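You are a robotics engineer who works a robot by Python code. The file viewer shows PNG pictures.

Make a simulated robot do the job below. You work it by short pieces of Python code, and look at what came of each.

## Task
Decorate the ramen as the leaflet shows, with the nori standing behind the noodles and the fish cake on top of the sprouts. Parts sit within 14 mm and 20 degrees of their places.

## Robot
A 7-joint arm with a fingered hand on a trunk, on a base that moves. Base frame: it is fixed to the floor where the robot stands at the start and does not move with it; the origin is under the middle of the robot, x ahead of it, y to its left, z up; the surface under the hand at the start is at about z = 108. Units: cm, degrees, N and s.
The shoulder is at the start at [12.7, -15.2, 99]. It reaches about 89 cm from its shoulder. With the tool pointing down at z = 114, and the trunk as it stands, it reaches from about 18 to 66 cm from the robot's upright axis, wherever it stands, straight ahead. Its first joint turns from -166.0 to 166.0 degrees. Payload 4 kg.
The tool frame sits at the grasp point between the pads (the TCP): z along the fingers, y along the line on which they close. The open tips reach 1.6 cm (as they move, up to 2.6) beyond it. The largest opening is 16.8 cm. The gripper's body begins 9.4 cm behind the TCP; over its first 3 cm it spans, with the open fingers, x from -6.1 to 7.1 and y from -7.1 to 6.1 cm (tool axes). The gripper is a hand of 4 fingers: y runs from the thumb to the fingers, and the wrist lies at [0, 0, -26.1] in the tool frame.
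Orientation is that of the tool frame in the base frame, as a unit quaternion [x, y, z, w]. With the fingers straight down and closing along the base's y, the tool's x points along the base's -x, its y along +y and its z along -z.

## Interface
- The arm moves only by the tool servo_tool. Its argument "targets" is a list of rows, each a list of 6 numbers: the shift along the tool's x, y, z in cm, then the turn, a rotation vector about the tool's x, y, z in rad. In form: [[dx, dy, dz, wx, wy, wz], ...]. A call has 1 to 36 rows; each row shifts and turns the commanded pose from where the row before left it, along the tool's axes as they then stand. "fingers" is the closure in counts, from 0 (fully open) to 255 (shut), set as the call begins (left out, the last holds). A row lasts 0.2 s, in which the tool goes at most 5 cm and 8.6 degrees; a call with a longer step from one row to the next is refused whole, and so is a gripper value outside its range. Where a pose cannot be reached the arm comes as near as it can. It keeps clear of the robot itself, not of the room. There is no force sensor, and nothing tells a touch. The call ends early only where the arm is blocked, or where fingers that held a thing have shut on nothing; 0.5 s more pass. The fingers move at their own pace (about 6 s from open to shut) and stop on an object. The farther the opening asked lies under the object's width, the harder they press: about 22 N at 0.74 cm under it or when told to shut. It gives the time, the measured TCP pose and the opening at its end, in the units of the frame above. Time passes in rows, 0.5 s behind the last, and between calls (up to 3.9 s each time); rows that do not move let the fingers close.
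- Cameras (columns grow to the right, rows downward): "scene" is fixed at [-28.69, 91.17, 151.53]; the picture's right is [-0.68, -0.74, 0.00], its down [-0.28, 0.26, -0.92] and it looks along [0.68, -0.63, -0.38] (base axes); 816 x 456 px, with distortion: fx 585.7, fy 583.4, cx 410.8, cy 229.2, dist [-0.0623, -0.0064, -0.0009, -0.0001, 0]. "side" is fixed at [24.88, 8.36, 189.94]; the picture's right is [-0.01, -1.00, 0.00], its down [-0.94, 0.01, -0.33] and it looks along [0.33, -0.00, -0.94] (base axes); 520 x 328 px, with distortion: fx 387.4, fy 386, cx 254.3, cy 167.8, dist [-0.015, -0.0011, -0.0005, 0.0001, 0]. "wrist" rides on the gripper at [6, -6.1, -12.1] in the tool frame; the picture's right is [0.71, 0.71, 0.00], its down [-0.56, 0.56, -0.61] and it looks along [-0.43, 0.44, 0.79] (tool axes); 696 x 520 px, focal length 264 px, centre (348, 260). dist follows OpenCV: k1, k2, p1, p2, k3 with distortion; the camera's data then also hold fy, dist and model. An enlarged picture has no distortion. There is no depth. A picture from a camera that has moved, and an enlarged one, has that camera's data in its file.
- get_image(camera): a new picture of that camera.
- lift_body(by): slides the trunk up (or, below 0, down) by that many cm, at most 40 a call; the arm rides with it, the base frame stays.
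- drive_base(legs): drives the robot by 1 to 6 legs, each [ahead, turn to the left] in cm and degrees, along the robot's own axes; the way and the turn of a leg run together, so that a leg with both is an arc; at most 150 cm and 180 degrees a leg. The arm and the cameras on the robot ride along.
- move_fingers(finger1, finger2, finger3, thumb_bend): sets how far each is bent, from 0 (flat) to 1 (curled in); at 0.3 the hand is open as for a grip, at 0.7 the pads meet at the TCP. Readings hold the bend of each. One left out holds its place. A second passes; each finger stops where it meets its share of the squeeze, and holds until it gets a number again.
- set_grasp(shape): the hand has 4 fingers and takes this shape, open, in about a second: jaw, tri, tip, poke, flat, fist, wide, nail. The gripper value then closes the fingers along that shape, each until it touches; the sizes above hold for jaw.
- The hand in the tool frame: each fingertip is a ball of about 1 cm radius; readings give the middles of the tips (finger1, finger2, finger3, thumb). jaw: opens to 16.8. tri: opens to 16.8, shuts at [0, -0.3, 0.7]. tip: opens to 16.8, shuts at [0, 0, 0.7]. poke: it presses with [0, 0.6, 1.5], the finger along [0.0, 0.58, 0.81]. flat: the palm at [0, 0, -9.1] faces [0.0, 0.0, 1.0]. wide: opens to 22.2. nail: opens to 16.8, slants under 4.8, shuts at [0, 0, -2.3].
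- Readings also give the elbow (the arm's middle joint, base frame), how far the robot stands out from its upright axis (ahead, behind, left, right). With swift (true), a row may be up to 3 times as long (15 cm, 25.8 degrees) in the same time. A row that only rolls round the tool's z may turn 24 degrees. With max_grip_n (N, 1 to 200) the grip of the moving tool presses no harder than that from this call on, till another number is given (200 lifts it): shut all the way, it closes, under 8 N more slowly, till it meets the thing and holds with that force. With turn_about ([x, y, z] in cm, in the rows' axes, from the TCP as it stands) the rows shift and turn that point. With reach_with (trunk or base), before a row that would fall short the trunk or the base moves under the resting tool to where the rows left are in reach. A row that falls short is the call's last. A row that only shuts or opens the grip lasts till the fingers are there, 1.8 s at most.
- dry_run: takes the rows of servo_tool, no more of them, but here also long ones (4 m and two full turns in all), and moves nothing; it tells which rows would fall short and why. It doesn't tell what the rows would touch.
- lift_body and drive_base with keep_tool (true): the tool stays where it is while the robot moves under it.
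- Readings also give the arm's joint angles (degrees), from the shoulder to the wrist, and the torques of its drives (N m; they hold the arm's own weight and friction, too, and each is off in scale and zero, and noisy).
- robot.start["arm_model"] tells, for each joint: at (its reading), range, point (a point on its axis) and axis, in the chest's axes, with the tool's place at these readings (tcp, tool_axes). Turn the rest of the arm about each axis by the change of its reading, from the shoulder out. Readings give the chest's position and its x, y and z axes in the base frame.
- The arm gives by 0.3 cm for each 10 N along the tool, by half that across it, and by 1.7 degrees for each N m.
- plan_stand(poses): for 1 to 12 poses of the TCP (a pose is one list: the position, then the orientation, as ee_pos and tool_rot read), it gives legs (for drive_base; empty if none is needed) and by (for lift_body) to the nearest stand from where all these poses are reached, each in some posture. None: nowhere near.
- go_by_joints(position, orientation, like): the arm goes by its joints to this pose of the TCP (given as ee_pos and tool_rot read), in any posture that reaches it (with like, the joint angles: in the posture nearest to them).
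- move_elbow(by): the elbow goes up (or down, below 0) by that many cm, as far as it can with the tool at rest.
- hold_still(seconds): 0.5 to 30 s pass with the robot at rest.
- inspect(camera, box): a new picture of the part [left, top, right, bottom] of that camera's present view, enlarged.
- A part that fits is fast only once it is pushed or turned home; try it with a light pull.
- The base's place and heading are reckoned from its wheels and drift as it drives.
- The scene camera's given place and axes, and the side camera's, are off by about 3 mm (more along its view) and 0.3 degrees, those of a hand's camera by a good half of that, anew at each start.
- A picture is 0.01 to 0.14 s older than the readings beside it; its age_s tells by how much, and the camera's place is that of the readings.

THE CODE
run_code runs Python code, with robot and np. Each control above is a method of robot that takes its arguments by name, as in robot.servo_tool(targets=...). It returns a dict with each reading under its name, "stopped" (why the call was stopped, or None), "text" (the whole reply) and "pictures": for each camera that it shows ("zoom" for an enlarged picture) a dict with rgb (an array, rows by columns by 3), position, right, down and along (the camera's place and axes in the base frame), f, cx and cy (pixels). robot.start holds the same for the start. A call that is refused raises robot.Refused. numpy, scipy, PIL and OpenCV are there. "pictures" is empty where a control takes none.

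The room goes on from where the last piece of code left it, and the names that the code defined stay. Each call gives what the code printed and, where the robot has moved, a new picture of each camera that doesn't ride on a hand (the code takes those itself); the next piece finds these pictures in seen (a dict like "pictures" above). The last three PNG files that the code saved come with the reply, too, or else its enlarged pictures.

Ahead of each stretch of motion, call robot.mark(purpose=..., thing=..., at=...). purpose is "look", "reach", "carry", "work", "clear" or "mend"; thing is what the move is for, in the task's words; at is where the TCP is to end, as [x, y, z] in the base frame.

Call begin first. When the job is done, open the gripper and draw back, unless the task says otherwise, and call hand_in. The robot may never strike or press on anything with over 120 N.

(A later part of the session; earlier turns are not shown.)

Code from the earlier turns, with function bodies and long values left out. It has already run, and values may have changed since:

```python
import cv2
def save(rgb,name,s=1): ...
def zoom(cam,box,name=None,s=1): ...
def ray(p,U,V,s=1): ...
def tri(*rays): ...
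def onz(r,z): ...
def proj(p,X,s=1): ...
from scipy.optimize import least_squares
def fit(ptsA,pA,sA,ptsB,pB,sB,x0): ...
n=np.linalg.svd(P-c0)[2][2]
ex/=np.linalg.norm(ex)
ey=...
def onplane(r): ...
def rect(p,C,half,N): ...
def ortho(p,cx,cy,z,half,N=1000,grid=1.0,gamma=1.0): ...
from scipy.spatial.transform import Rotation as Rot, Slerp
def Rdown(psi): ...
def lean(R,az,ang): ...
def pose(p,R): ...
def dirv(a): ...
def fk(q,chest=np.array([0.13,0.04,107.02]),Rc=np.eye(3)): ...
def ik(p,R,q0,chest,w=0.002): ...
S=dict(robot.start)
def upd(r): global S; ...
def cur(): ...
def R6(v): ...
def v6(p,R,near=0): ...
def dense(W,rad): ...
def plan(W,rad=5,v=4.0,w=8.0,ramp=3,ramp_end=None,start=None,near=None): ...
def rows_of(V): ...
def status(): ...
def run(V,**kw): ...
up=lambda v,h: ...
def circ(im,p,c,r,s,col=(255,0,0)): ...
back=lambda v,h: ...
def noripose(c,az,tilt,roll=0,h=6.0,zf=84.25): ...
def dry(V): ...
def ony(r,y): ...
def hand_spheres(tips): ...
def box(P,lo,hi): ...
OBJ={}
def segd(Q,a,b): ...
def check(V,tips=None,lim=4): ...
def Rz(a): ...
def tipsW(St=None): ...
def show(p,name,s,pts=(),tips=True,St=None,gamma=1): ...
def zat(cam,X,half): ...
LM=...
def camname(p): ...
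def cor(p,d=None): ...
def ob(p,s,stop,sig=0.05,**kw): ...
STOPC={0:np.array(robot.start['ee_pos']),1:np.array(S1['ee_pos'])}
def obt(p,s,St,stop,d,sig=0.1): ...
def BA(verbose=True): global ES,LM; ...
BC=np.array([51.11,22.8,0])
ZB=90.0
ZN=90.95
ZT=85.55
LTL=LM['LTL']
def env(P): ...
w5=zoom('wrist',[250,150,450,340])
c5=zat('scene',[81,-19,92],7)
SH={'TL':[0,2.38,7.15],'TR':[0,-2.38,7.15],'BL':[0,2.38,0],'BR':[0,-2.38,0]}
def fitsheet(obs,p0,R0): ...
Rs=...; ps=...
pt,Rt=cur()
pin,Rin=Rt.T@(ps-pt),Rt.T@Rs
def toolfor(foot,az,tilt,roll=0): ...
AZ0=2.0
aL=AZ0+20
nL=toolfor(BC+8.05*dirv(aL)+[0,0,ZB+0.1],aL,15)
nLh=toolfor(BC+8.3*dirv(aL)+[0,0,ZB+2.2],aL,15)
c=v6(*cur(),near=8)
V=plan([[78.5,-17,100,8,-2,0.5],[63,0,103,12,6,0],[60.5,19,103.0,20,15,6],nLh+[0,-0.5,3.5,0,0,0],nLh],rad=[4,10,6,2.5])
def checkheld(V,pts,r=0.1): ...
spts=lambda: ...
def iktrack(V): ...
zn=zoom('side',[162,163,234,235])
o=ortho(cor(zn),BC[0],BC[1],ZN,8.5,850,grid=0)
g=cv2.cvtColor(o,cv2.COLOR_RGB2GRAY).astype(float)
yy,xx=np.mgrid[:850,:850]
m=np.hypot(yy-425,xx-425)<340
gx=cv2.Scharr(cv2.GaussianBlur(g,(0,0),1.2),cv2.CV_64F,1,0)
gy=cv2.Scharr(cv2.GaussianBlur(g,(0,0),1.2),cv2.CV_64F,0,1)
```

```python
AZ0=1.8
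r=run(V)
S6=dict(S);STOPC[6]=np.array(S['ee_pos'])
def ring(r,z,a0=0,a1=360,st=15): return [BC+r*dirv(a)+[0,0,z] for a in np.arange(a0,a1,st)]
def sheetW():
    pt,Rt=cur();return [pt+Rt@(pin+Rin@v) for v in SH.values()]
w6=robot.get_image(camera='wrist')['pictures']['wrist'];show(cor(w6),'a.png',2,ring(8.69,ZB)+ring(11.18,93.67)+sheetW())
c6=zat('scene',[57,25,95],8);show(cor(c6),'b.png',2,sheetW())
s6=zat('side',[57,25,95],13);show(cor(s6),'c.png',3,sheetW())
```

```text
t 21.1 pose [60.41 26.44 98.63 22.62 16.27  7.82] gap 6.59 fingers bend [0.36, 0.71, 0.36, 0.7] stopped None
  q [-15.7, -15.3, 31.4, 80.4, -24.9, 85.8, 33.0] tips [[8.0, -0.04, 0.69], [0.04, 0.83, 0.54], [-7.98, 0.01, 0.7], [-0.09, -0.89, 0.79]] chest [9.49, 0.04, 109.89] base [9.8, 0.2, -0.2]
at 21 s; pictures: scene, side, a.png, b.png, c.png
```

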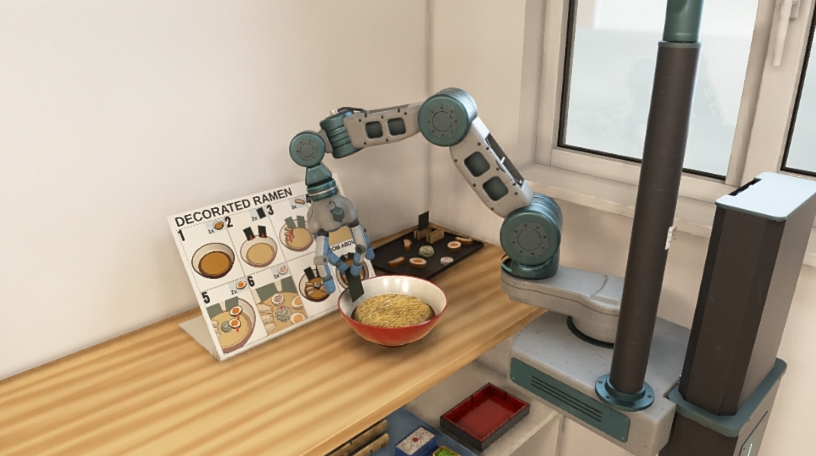

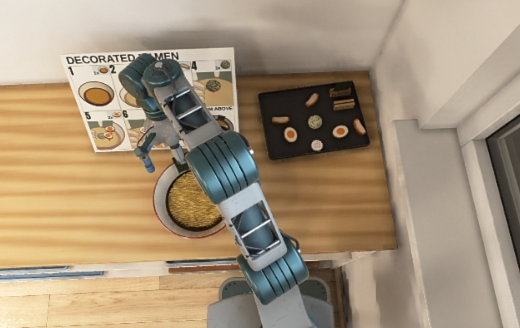

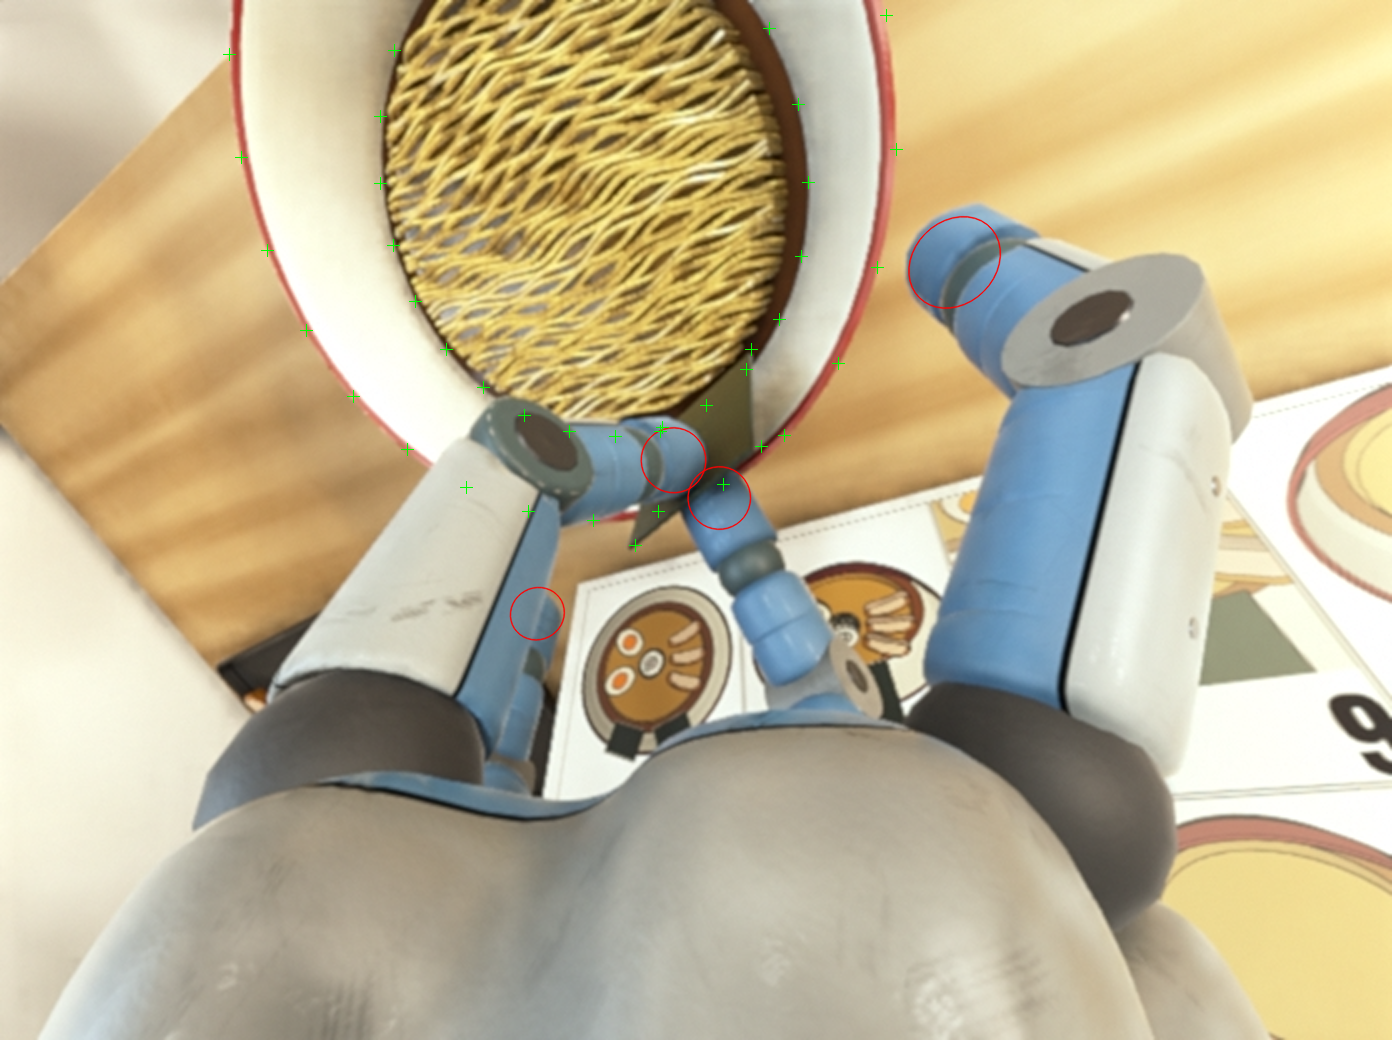

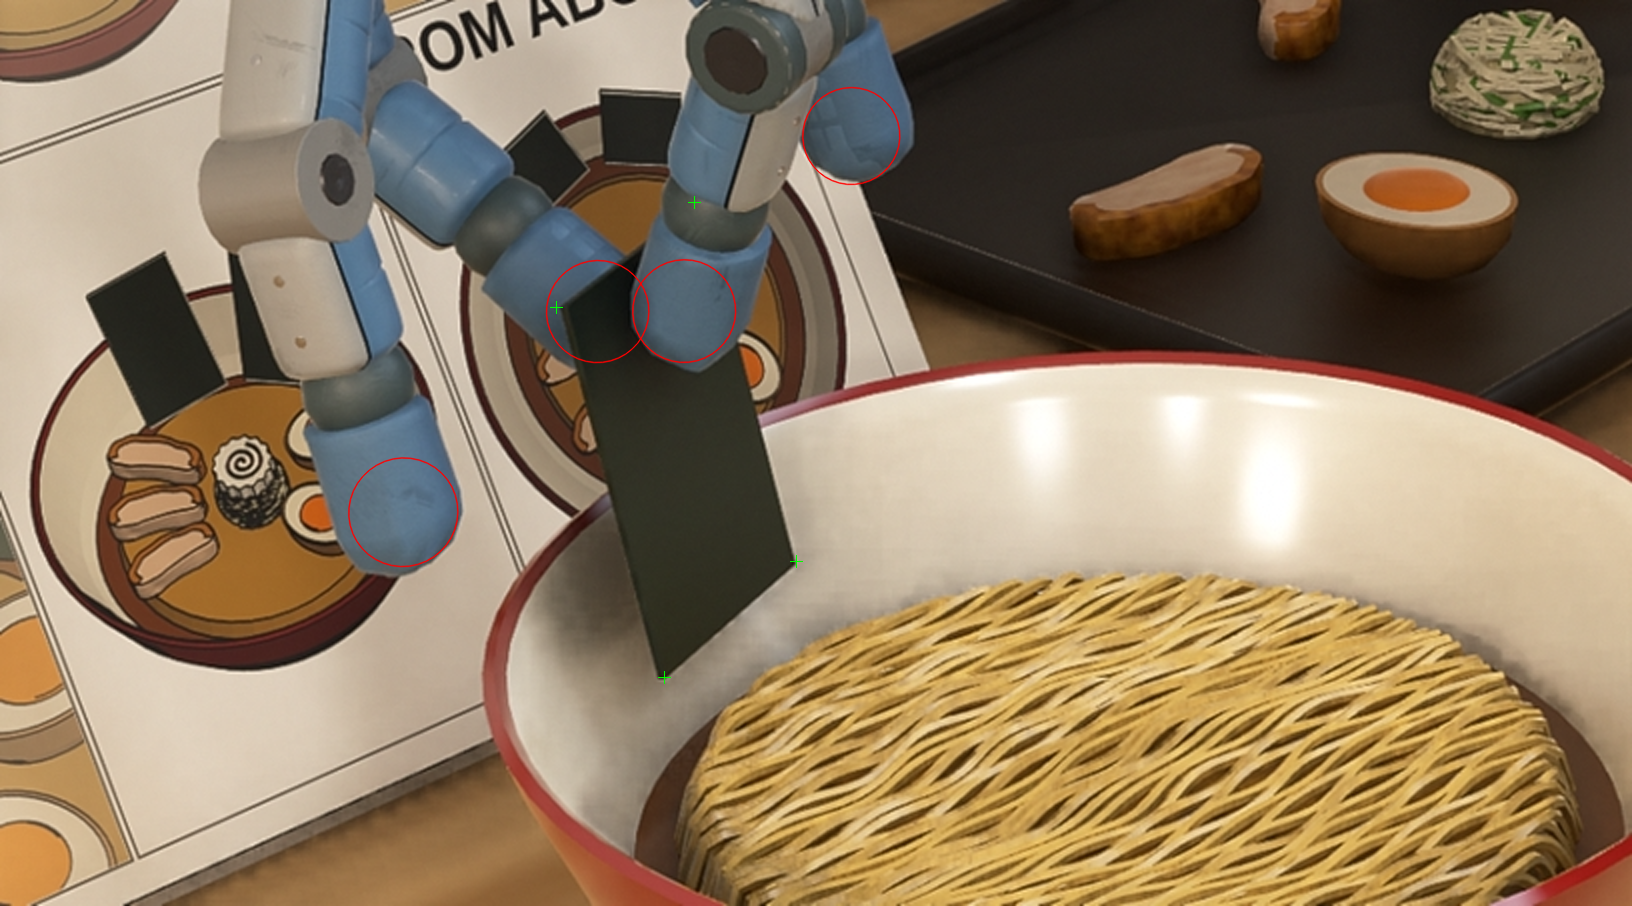

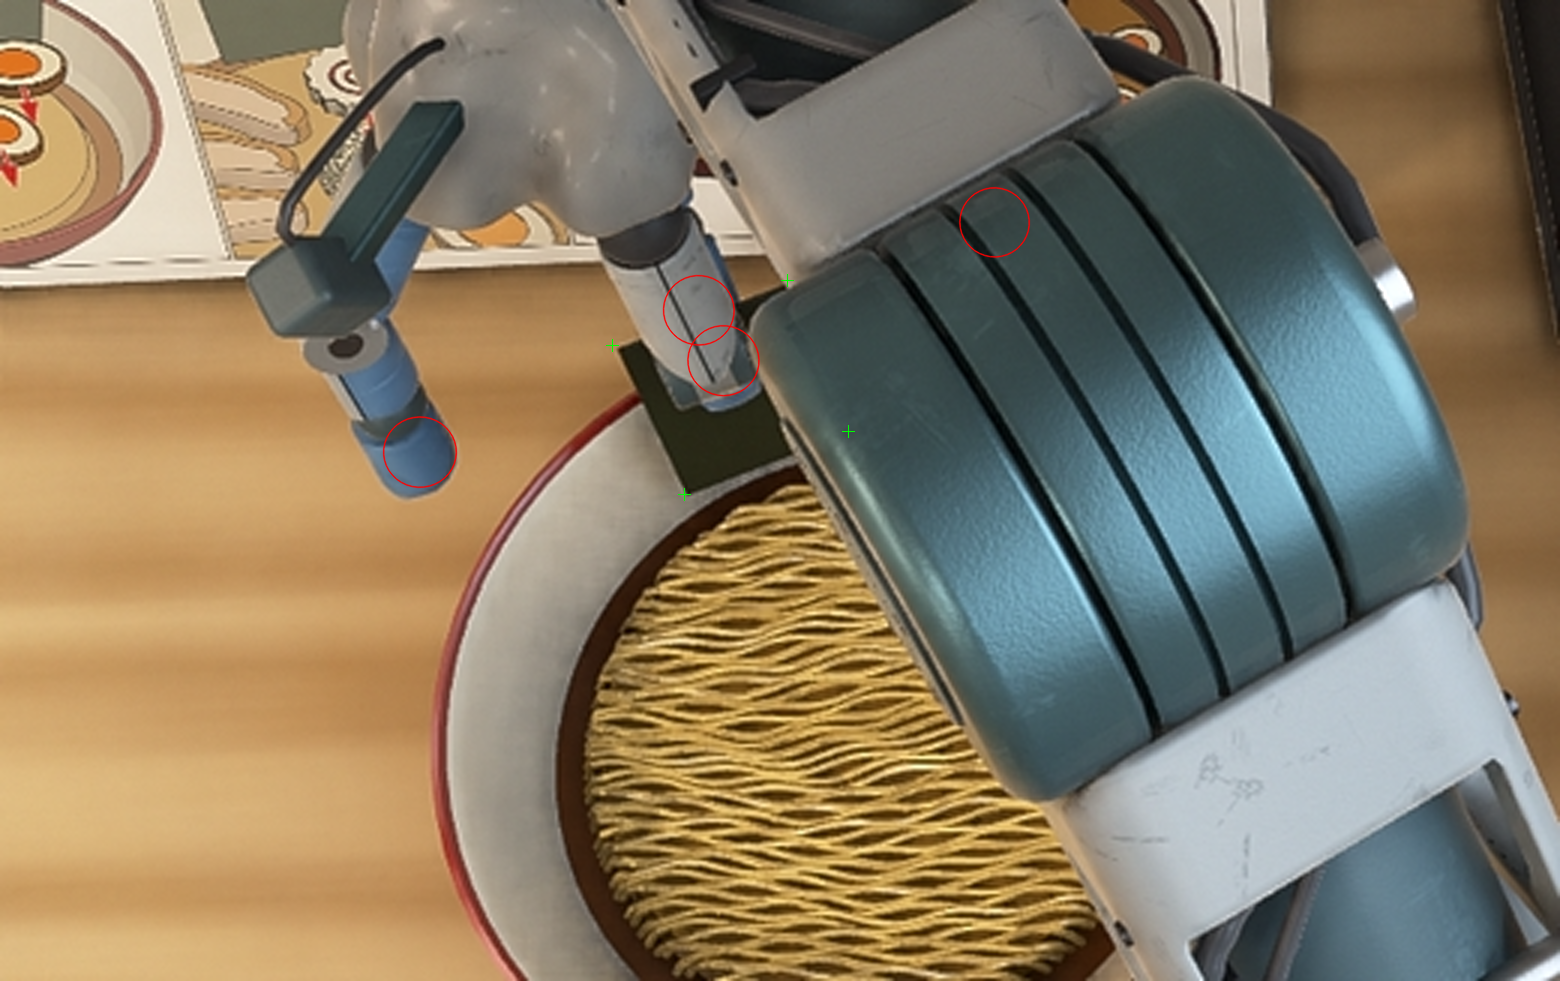

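```python
ps,Rs=fitsheet([(w6,2,'BL',(752,351)),(w6,2,'TR',(629,548)),(c6,2,'TL',(564,306)),(c6,2,'BL',(661,680)),(c6,2,'BR',(796,563)),(s6,3,'TL',(618,349)),(s6,3,'BL',(688,494))],[58,26,92],Rz(22))
pt,Rt=cur();pin,Rin=Rt.T@(ps-pt),Rt.T@Rs
aL=AZ0+20
nL=toolfor(BC+8.08*dirv(aL)+[0,0,ZB+0.08],aL,17.5);print(nL)
V=plan([nL],v=0.7,w=2,ramp=2);check(V);print(dry(V))
r=run(V,max_grip_n=5)
c7=zat('scene',[57,25,94],7);show(cor(c7),'a.png',2,sheetW())
```

```text
sheet foot [58.75 25.7  92.13] yaw,lean,roll [22.37 13.84  0.65] res 0.08735104303104624
[60.63 26.75 96.45 22.16 19.49  9.63]
clear: {'bowl': (0.92, 5, 11)} rows 5
every row is in reach
t 22.6 pose [60.68 26.78 96.31 22.49 18.94  9.67] gap 6.59 fingers bend [0.36, 0.71, 0.36, 0.7] stopped None
  q [-18.2, -12.3, 37.1, 76.8, -25.3, 87.1, 33.1] tips [[8.0, -0.04, 0.69], [0.04, 0.83, 0.54], [-7.98, 0.01, 0.7], [-0.09, -0.89, 0.79]] chest [9.5, 0.1, 109.89] base [9.8, 0.2, -0.2]
at 23 s; pictures: scene, side, a.png
```

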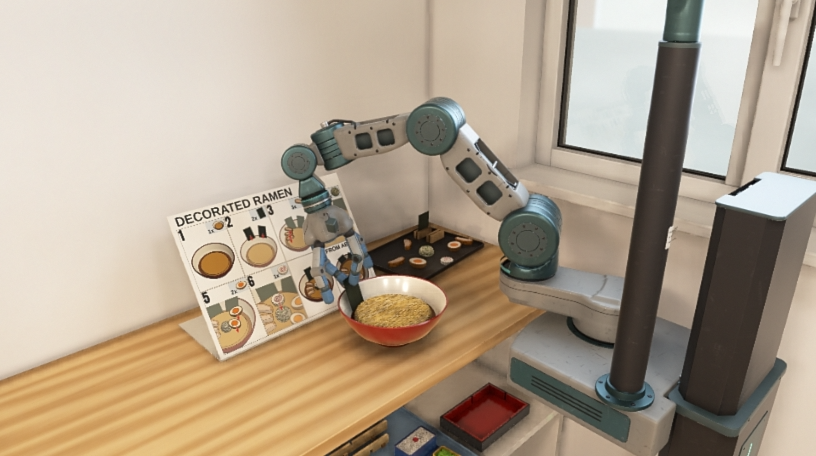

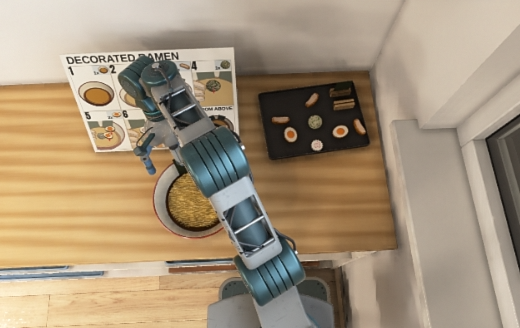

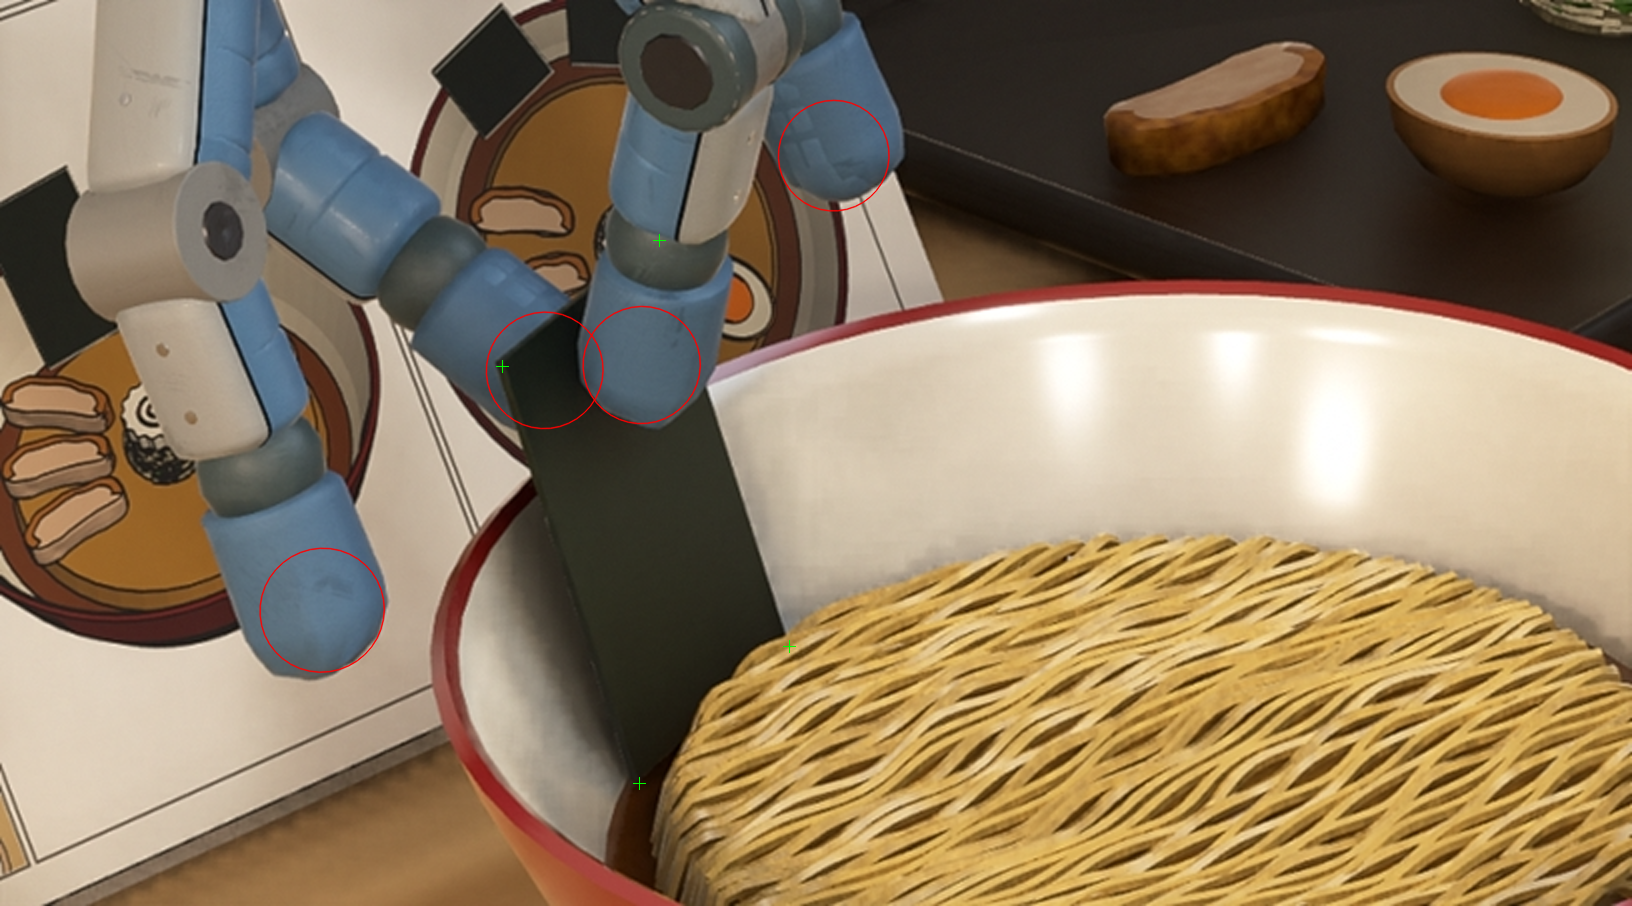

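```python
robot.mark(purpose='clear',thing='nori',at=[62.8,27.6,100.5])
r=upd(robot.move_fingers(finger2=0.60,thumb_bend=0.65));status()
c7=zat('scene',[57,25,94],7);show(cor(c7),'a.png',2,sheetW())
w7=zoom('wrist',[250,150,450,340]);show(cor(w7),'b.png',2,gamma=0.7)
```

```text
t 23.9 pose [60.68 26.76 96.32 22.49 18.94  9.67] gap 6.7 fingers bend [0.36, 0.69, 0.36, 0.67] stopped None
  q [-18.2, -12.3, 37.0, 76.8, -25.2, 87.1, 33.1] tips [[8.0, -0.04, 0.69], [-0.01, 1.33, 0.46], [-7.98, 0.01, 0.7], [0.01, -1.59, 0.7]] chest [9.5, 0.08, 109.89] base [9.8, 0.2, -0.2]
at 24 s; pictures: scene, side, a.png, b.png
```

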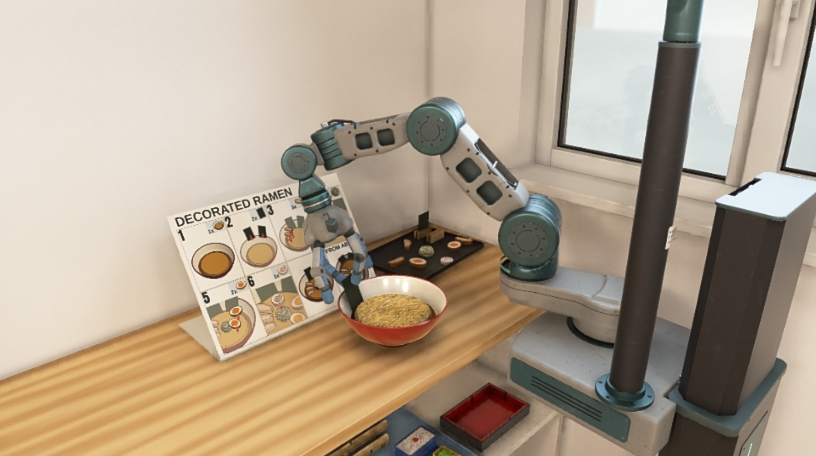

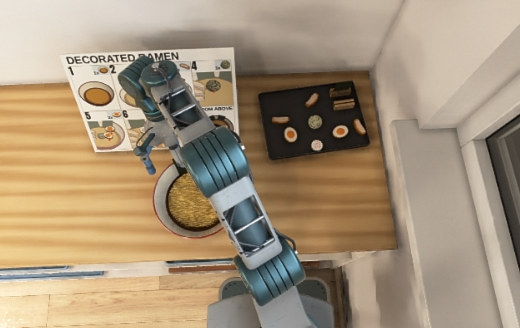

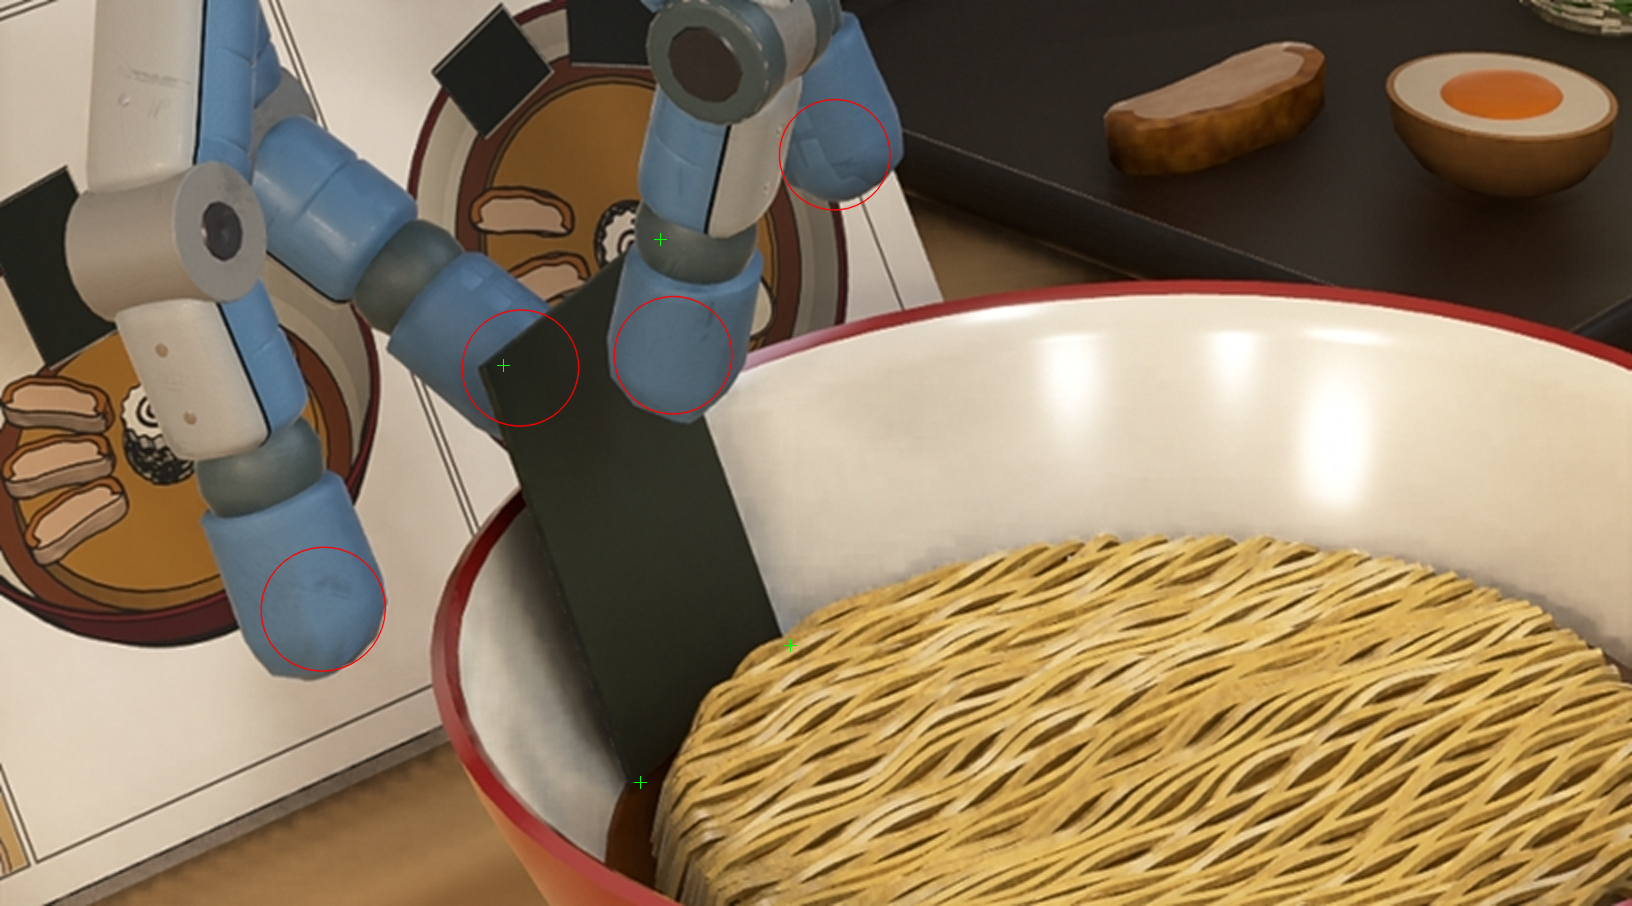

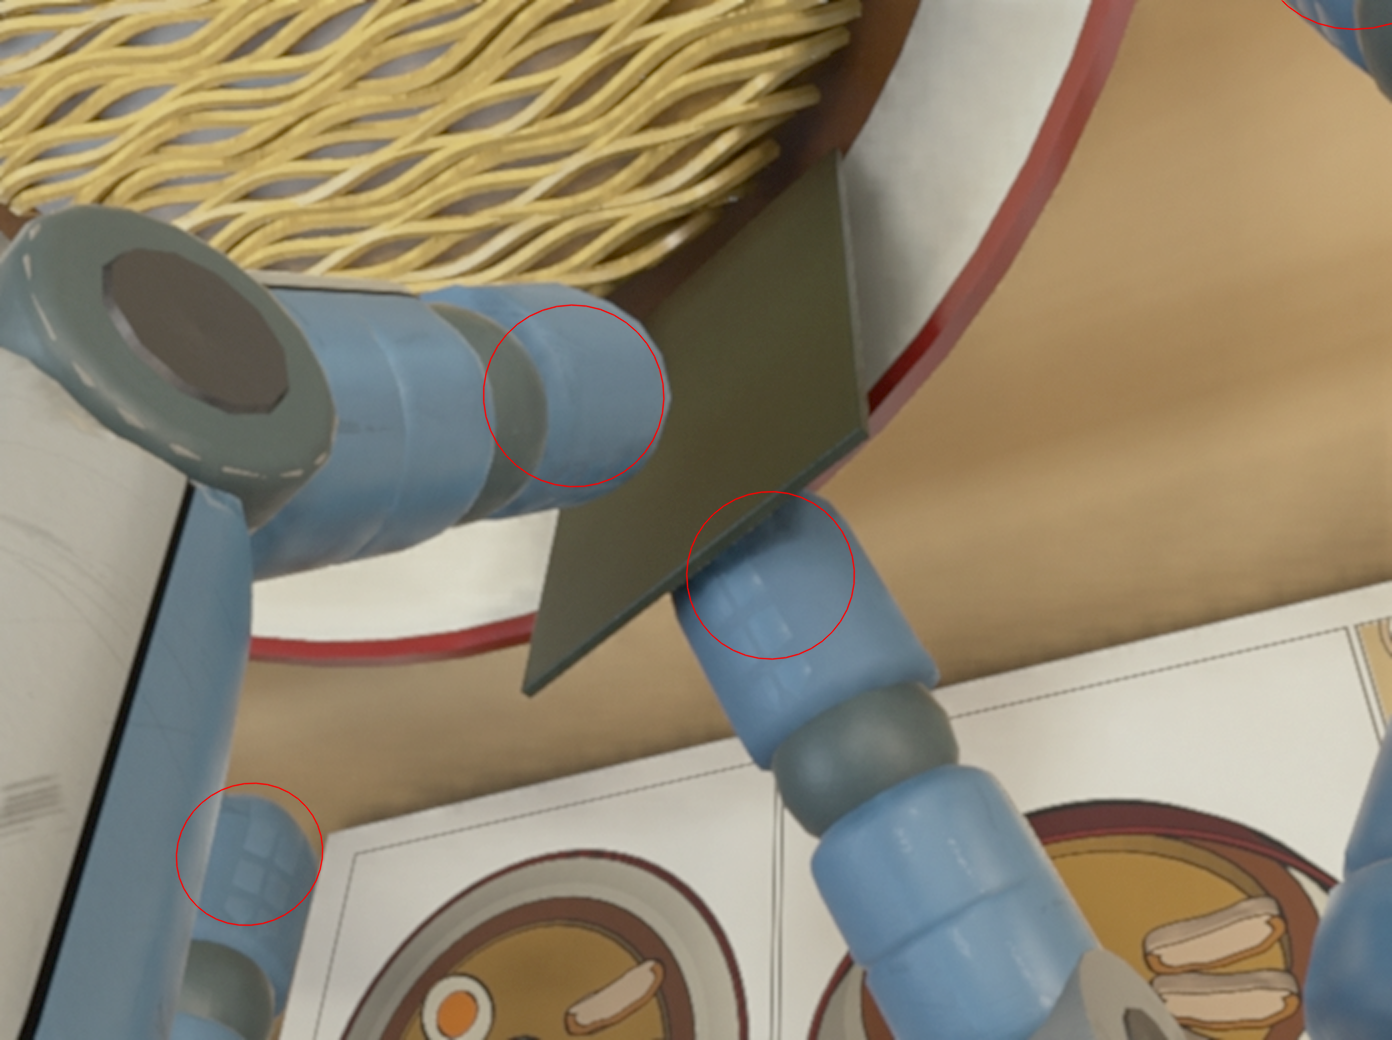

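```python
r=upd(robot.servo_tool(targets=[[0]*6]*6,max_grip_n=10));status()
c7=zat('scene',[57,25,94],7);show(cor(c7),'a.png',2)
w7=zoom('wrist',[250,150,450,340]);show(cor(w7),'b.png',2,gamma=0.7)
```

```text
t 25.6 pose [60.68 26.76 96.32 22.49 18.94  9.67] gap 6.8 fingers bend [0.36, 0.61, 0.36, 0.65] stopped None
  q [-18.2, -12.3, 37.0, 76.8, -25.2, 87.1, 33.1] tips [[8.0, -0.04, 0.69], [-0.03, 2.86, 0.59], [-7.98, 0.01, 0.7], [0.04, -1.98, 0.7]] chest [9.5, 0.08, 109.89] base [9.8, 0.2, -0.2]
at 26 s; pictures: scene, side, a.png, b.png
```

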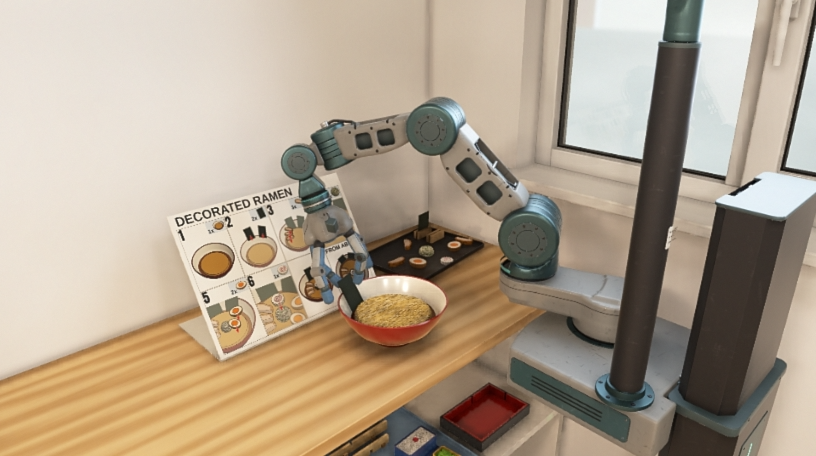

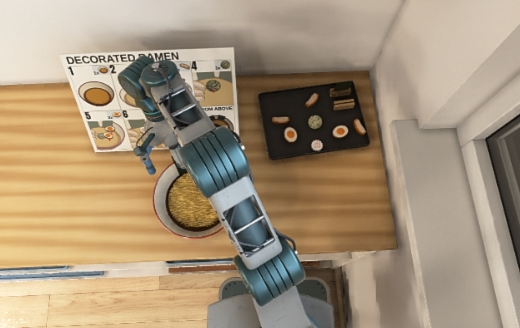

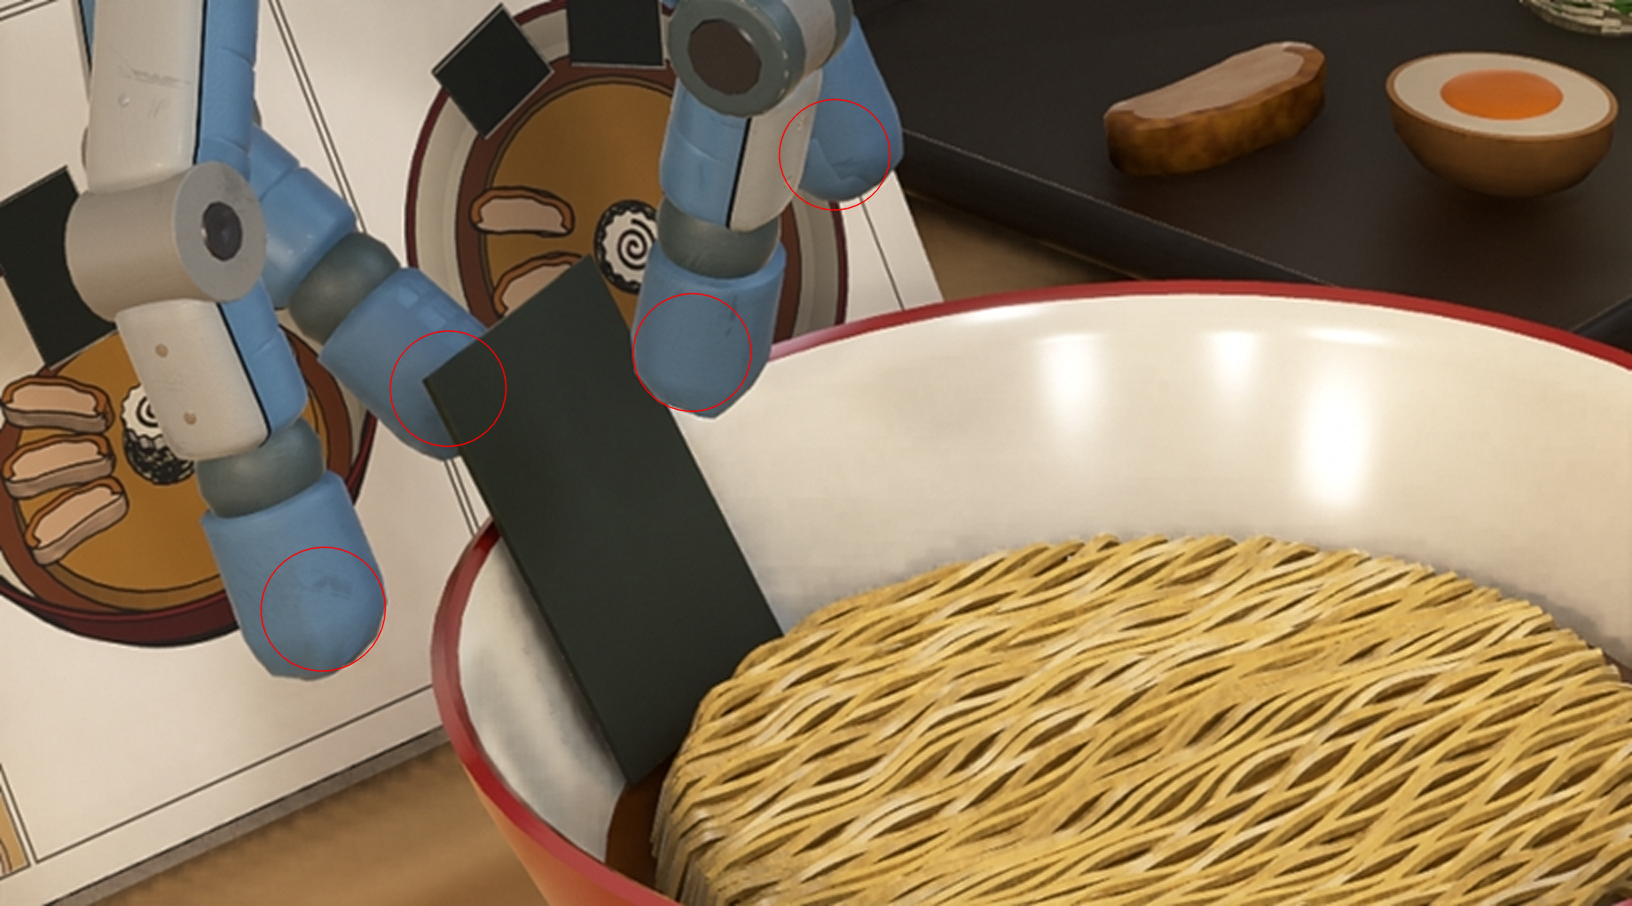

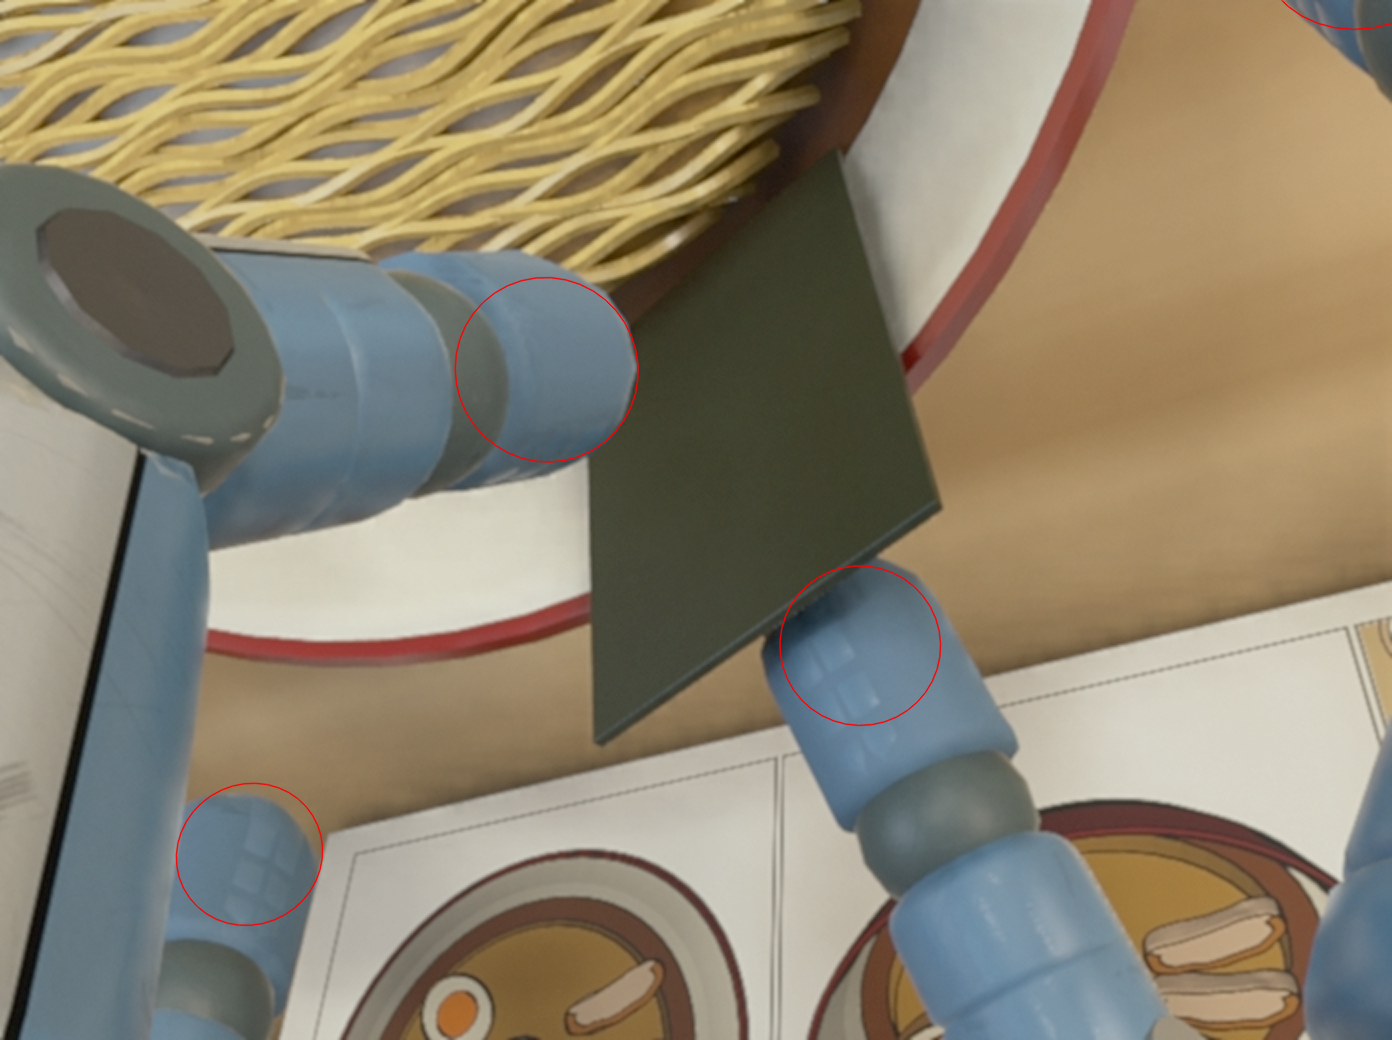

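```python
psL,RsL=fitsheet([(w7,2,'BL',(838,151)),(w7,2,'TR',(597,742)),(w7,2,'TL',(940,504)),(c7,2,'TL',(424,381)),(c7,2,'BL',(629,786)),(c7,2,'TR',(590,254))],[58,26,90],Rz(22))
cL=psL+RsL@[0,0,3.6];print('centre r,az',np.hypot(*(cL-BC)[:2]),np.degrees(np.arctan2(*(cL-BC)[1::-1])),cL)
OBJ['nL']=(cL,RsL,[.08,2.4,3.6])
c=v6(*cur(),near=22)
top=(LM['nFL']+LM['nFR'])/2;print(top)
NF=np.array([85.17,-18.55,92.25,8,-4.3,1.25])
out=c+np.r_[dirv(aL)*2.3+[0,0,3.2],0,0,0]
V=plan([out,[62.5,21,102.5,20,13,5],[66,0,103,12,2,0],[81,-15,98.5,8,-4.3,1.25],back(NF,4),NF],rad=[1.0,4,10,4,1.5],ramp=4,ramp_end=5)
check(V);print(dry(V));iktrack(V);print(V[:5],V[-6:])
```

```text
sheet foot [58.82 25.85 89.89] yaw,lean,roll [20.29 28.43 -0.51] res 0.03588355155348655
centre r,az 10.00438551592708 21.55805339844073 [60.41 26.48 93.06]
[ 85.16 -18.57  92.71]
clear: {'wall': (2.08, 20, 27), 'back': (1.1, 20, 16), 'bowl': (1.01, 0, 11), 'noriF': (1.11, 20, 33), 'holdN': (2.93, 20, 33), 'holdF': (2.97, 20, 33), 'pB': (3.61, 20, 0), 'nL': (0.61, 0, 11)} rows 20
every row is in reach
[-21.  -8.  37.  75. -27.  89.  33.] 0.0
[-15. -10.  28.  78. -28.  89.  32.] 0.0
[  3. -23.  14.  95.  -1.  79.   5.] 0.0
[ 13. -20.  12.  97.   1.  72.  -7.] 0.0
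[ 18. -14.  26.  82.   2.  70. -16.] 0.0
[ 19.  -7.  49.  50.   1.  76. -22.] 0.0
[ 18.  -4.  61.  38.   1.  77. -23.] 0.0
[ 18.  -5.  61.  39.   1.  76. -23.] 0.0
[[ 60.68  26.76  96.32  22.49  18.94   9.67]
 [ 61.06  26.91  96.88  22.49  18.94   9.67]
 [ 61.97  27.28  98.26  22.49  18.94   9.67]
 [ 62.75  26.29 100.12  21.99  17.75   8.73]
 [ 62.63  22.92 101.56  20.72  14.78   6.43]] [[ 80.6  -14.56  98.5    8.22  -3.96   1.18]
 [ 83.07 -16.85  97.29   8.    -4.3    1.25]
 [ 84.76 -18.34  95.77   8.    -4.3    1.25]
 [ 85.05 -18.52  93.83   8.    -4.3    1.25]
 [ 85.14 -18.54  92.65   8.    -4.3    1.25]
 [ 85.17 -18.55  92.25   8.    -4.3    1.25]]
at 26 s; pictures: scene, side
```

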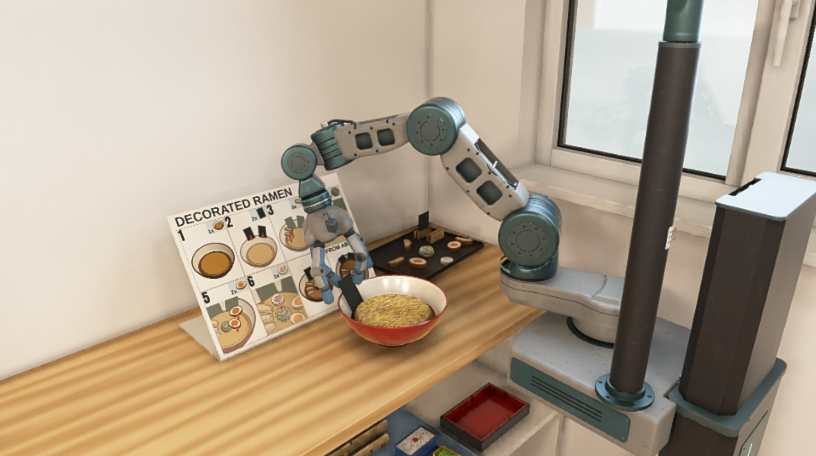

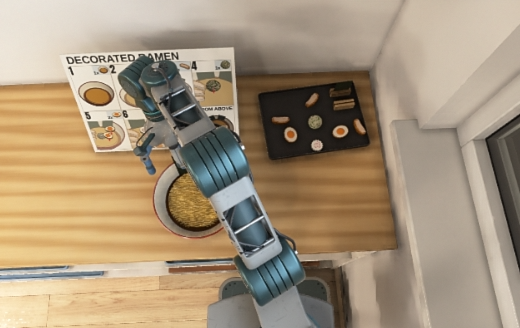

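```python
robot.mark(purpose='reach',thing='second nori',at=[85.2,-18.6,92.3])
V=plan([out,[62.5,21,102.5,20,13,5],[66,0,103,12,2,0],[81,-15,98.5,8,-4.3,1.25],back(NF,3)],rad=[1.0,4,10,4],ramp=4,ramp_end=4)
check(V)
r=run(V)
w8=zoom('wrist',[250,130,450,320]);show(cor(w8),'a.png',2,[LM[k] for k in LM if k[0] in'h' or k[:2]=='nF'],gamma=0.7)
c8=zat('scene',[85,-19,95],9);show(cor(c8),'b.png',2)
```

```text
clear: {'wall': (2.15, 19, 27), 'back': (1.33, 19, 16), 'bowl': (1.01, 0, 11), 'noriF': (1.87, 19, 33), 'nL': (0.61, 0, 11)} rows 19
t 30.2 pose [ 84.72 -18.55  95.16   7.79  -4.08   1.43] gap 6.8 fingers bend [0.36, 0.6, 0.36, 0.65] stopped None
  q [21.4, -4.1, 70.0, 15.6, -32.9, 90.2, 7.9] tips [[8.0, -0.04, 0.69], [-0.04, 3.0, 0.7], [-7.98, 0.01, 0.7], [0.04, -1.98, 0.7]] chest [9.5, 0.07, 109.91] base [9.8, 0.2, -0.2]
at 30 s; pictures: scene, side, a.png, b.png
```

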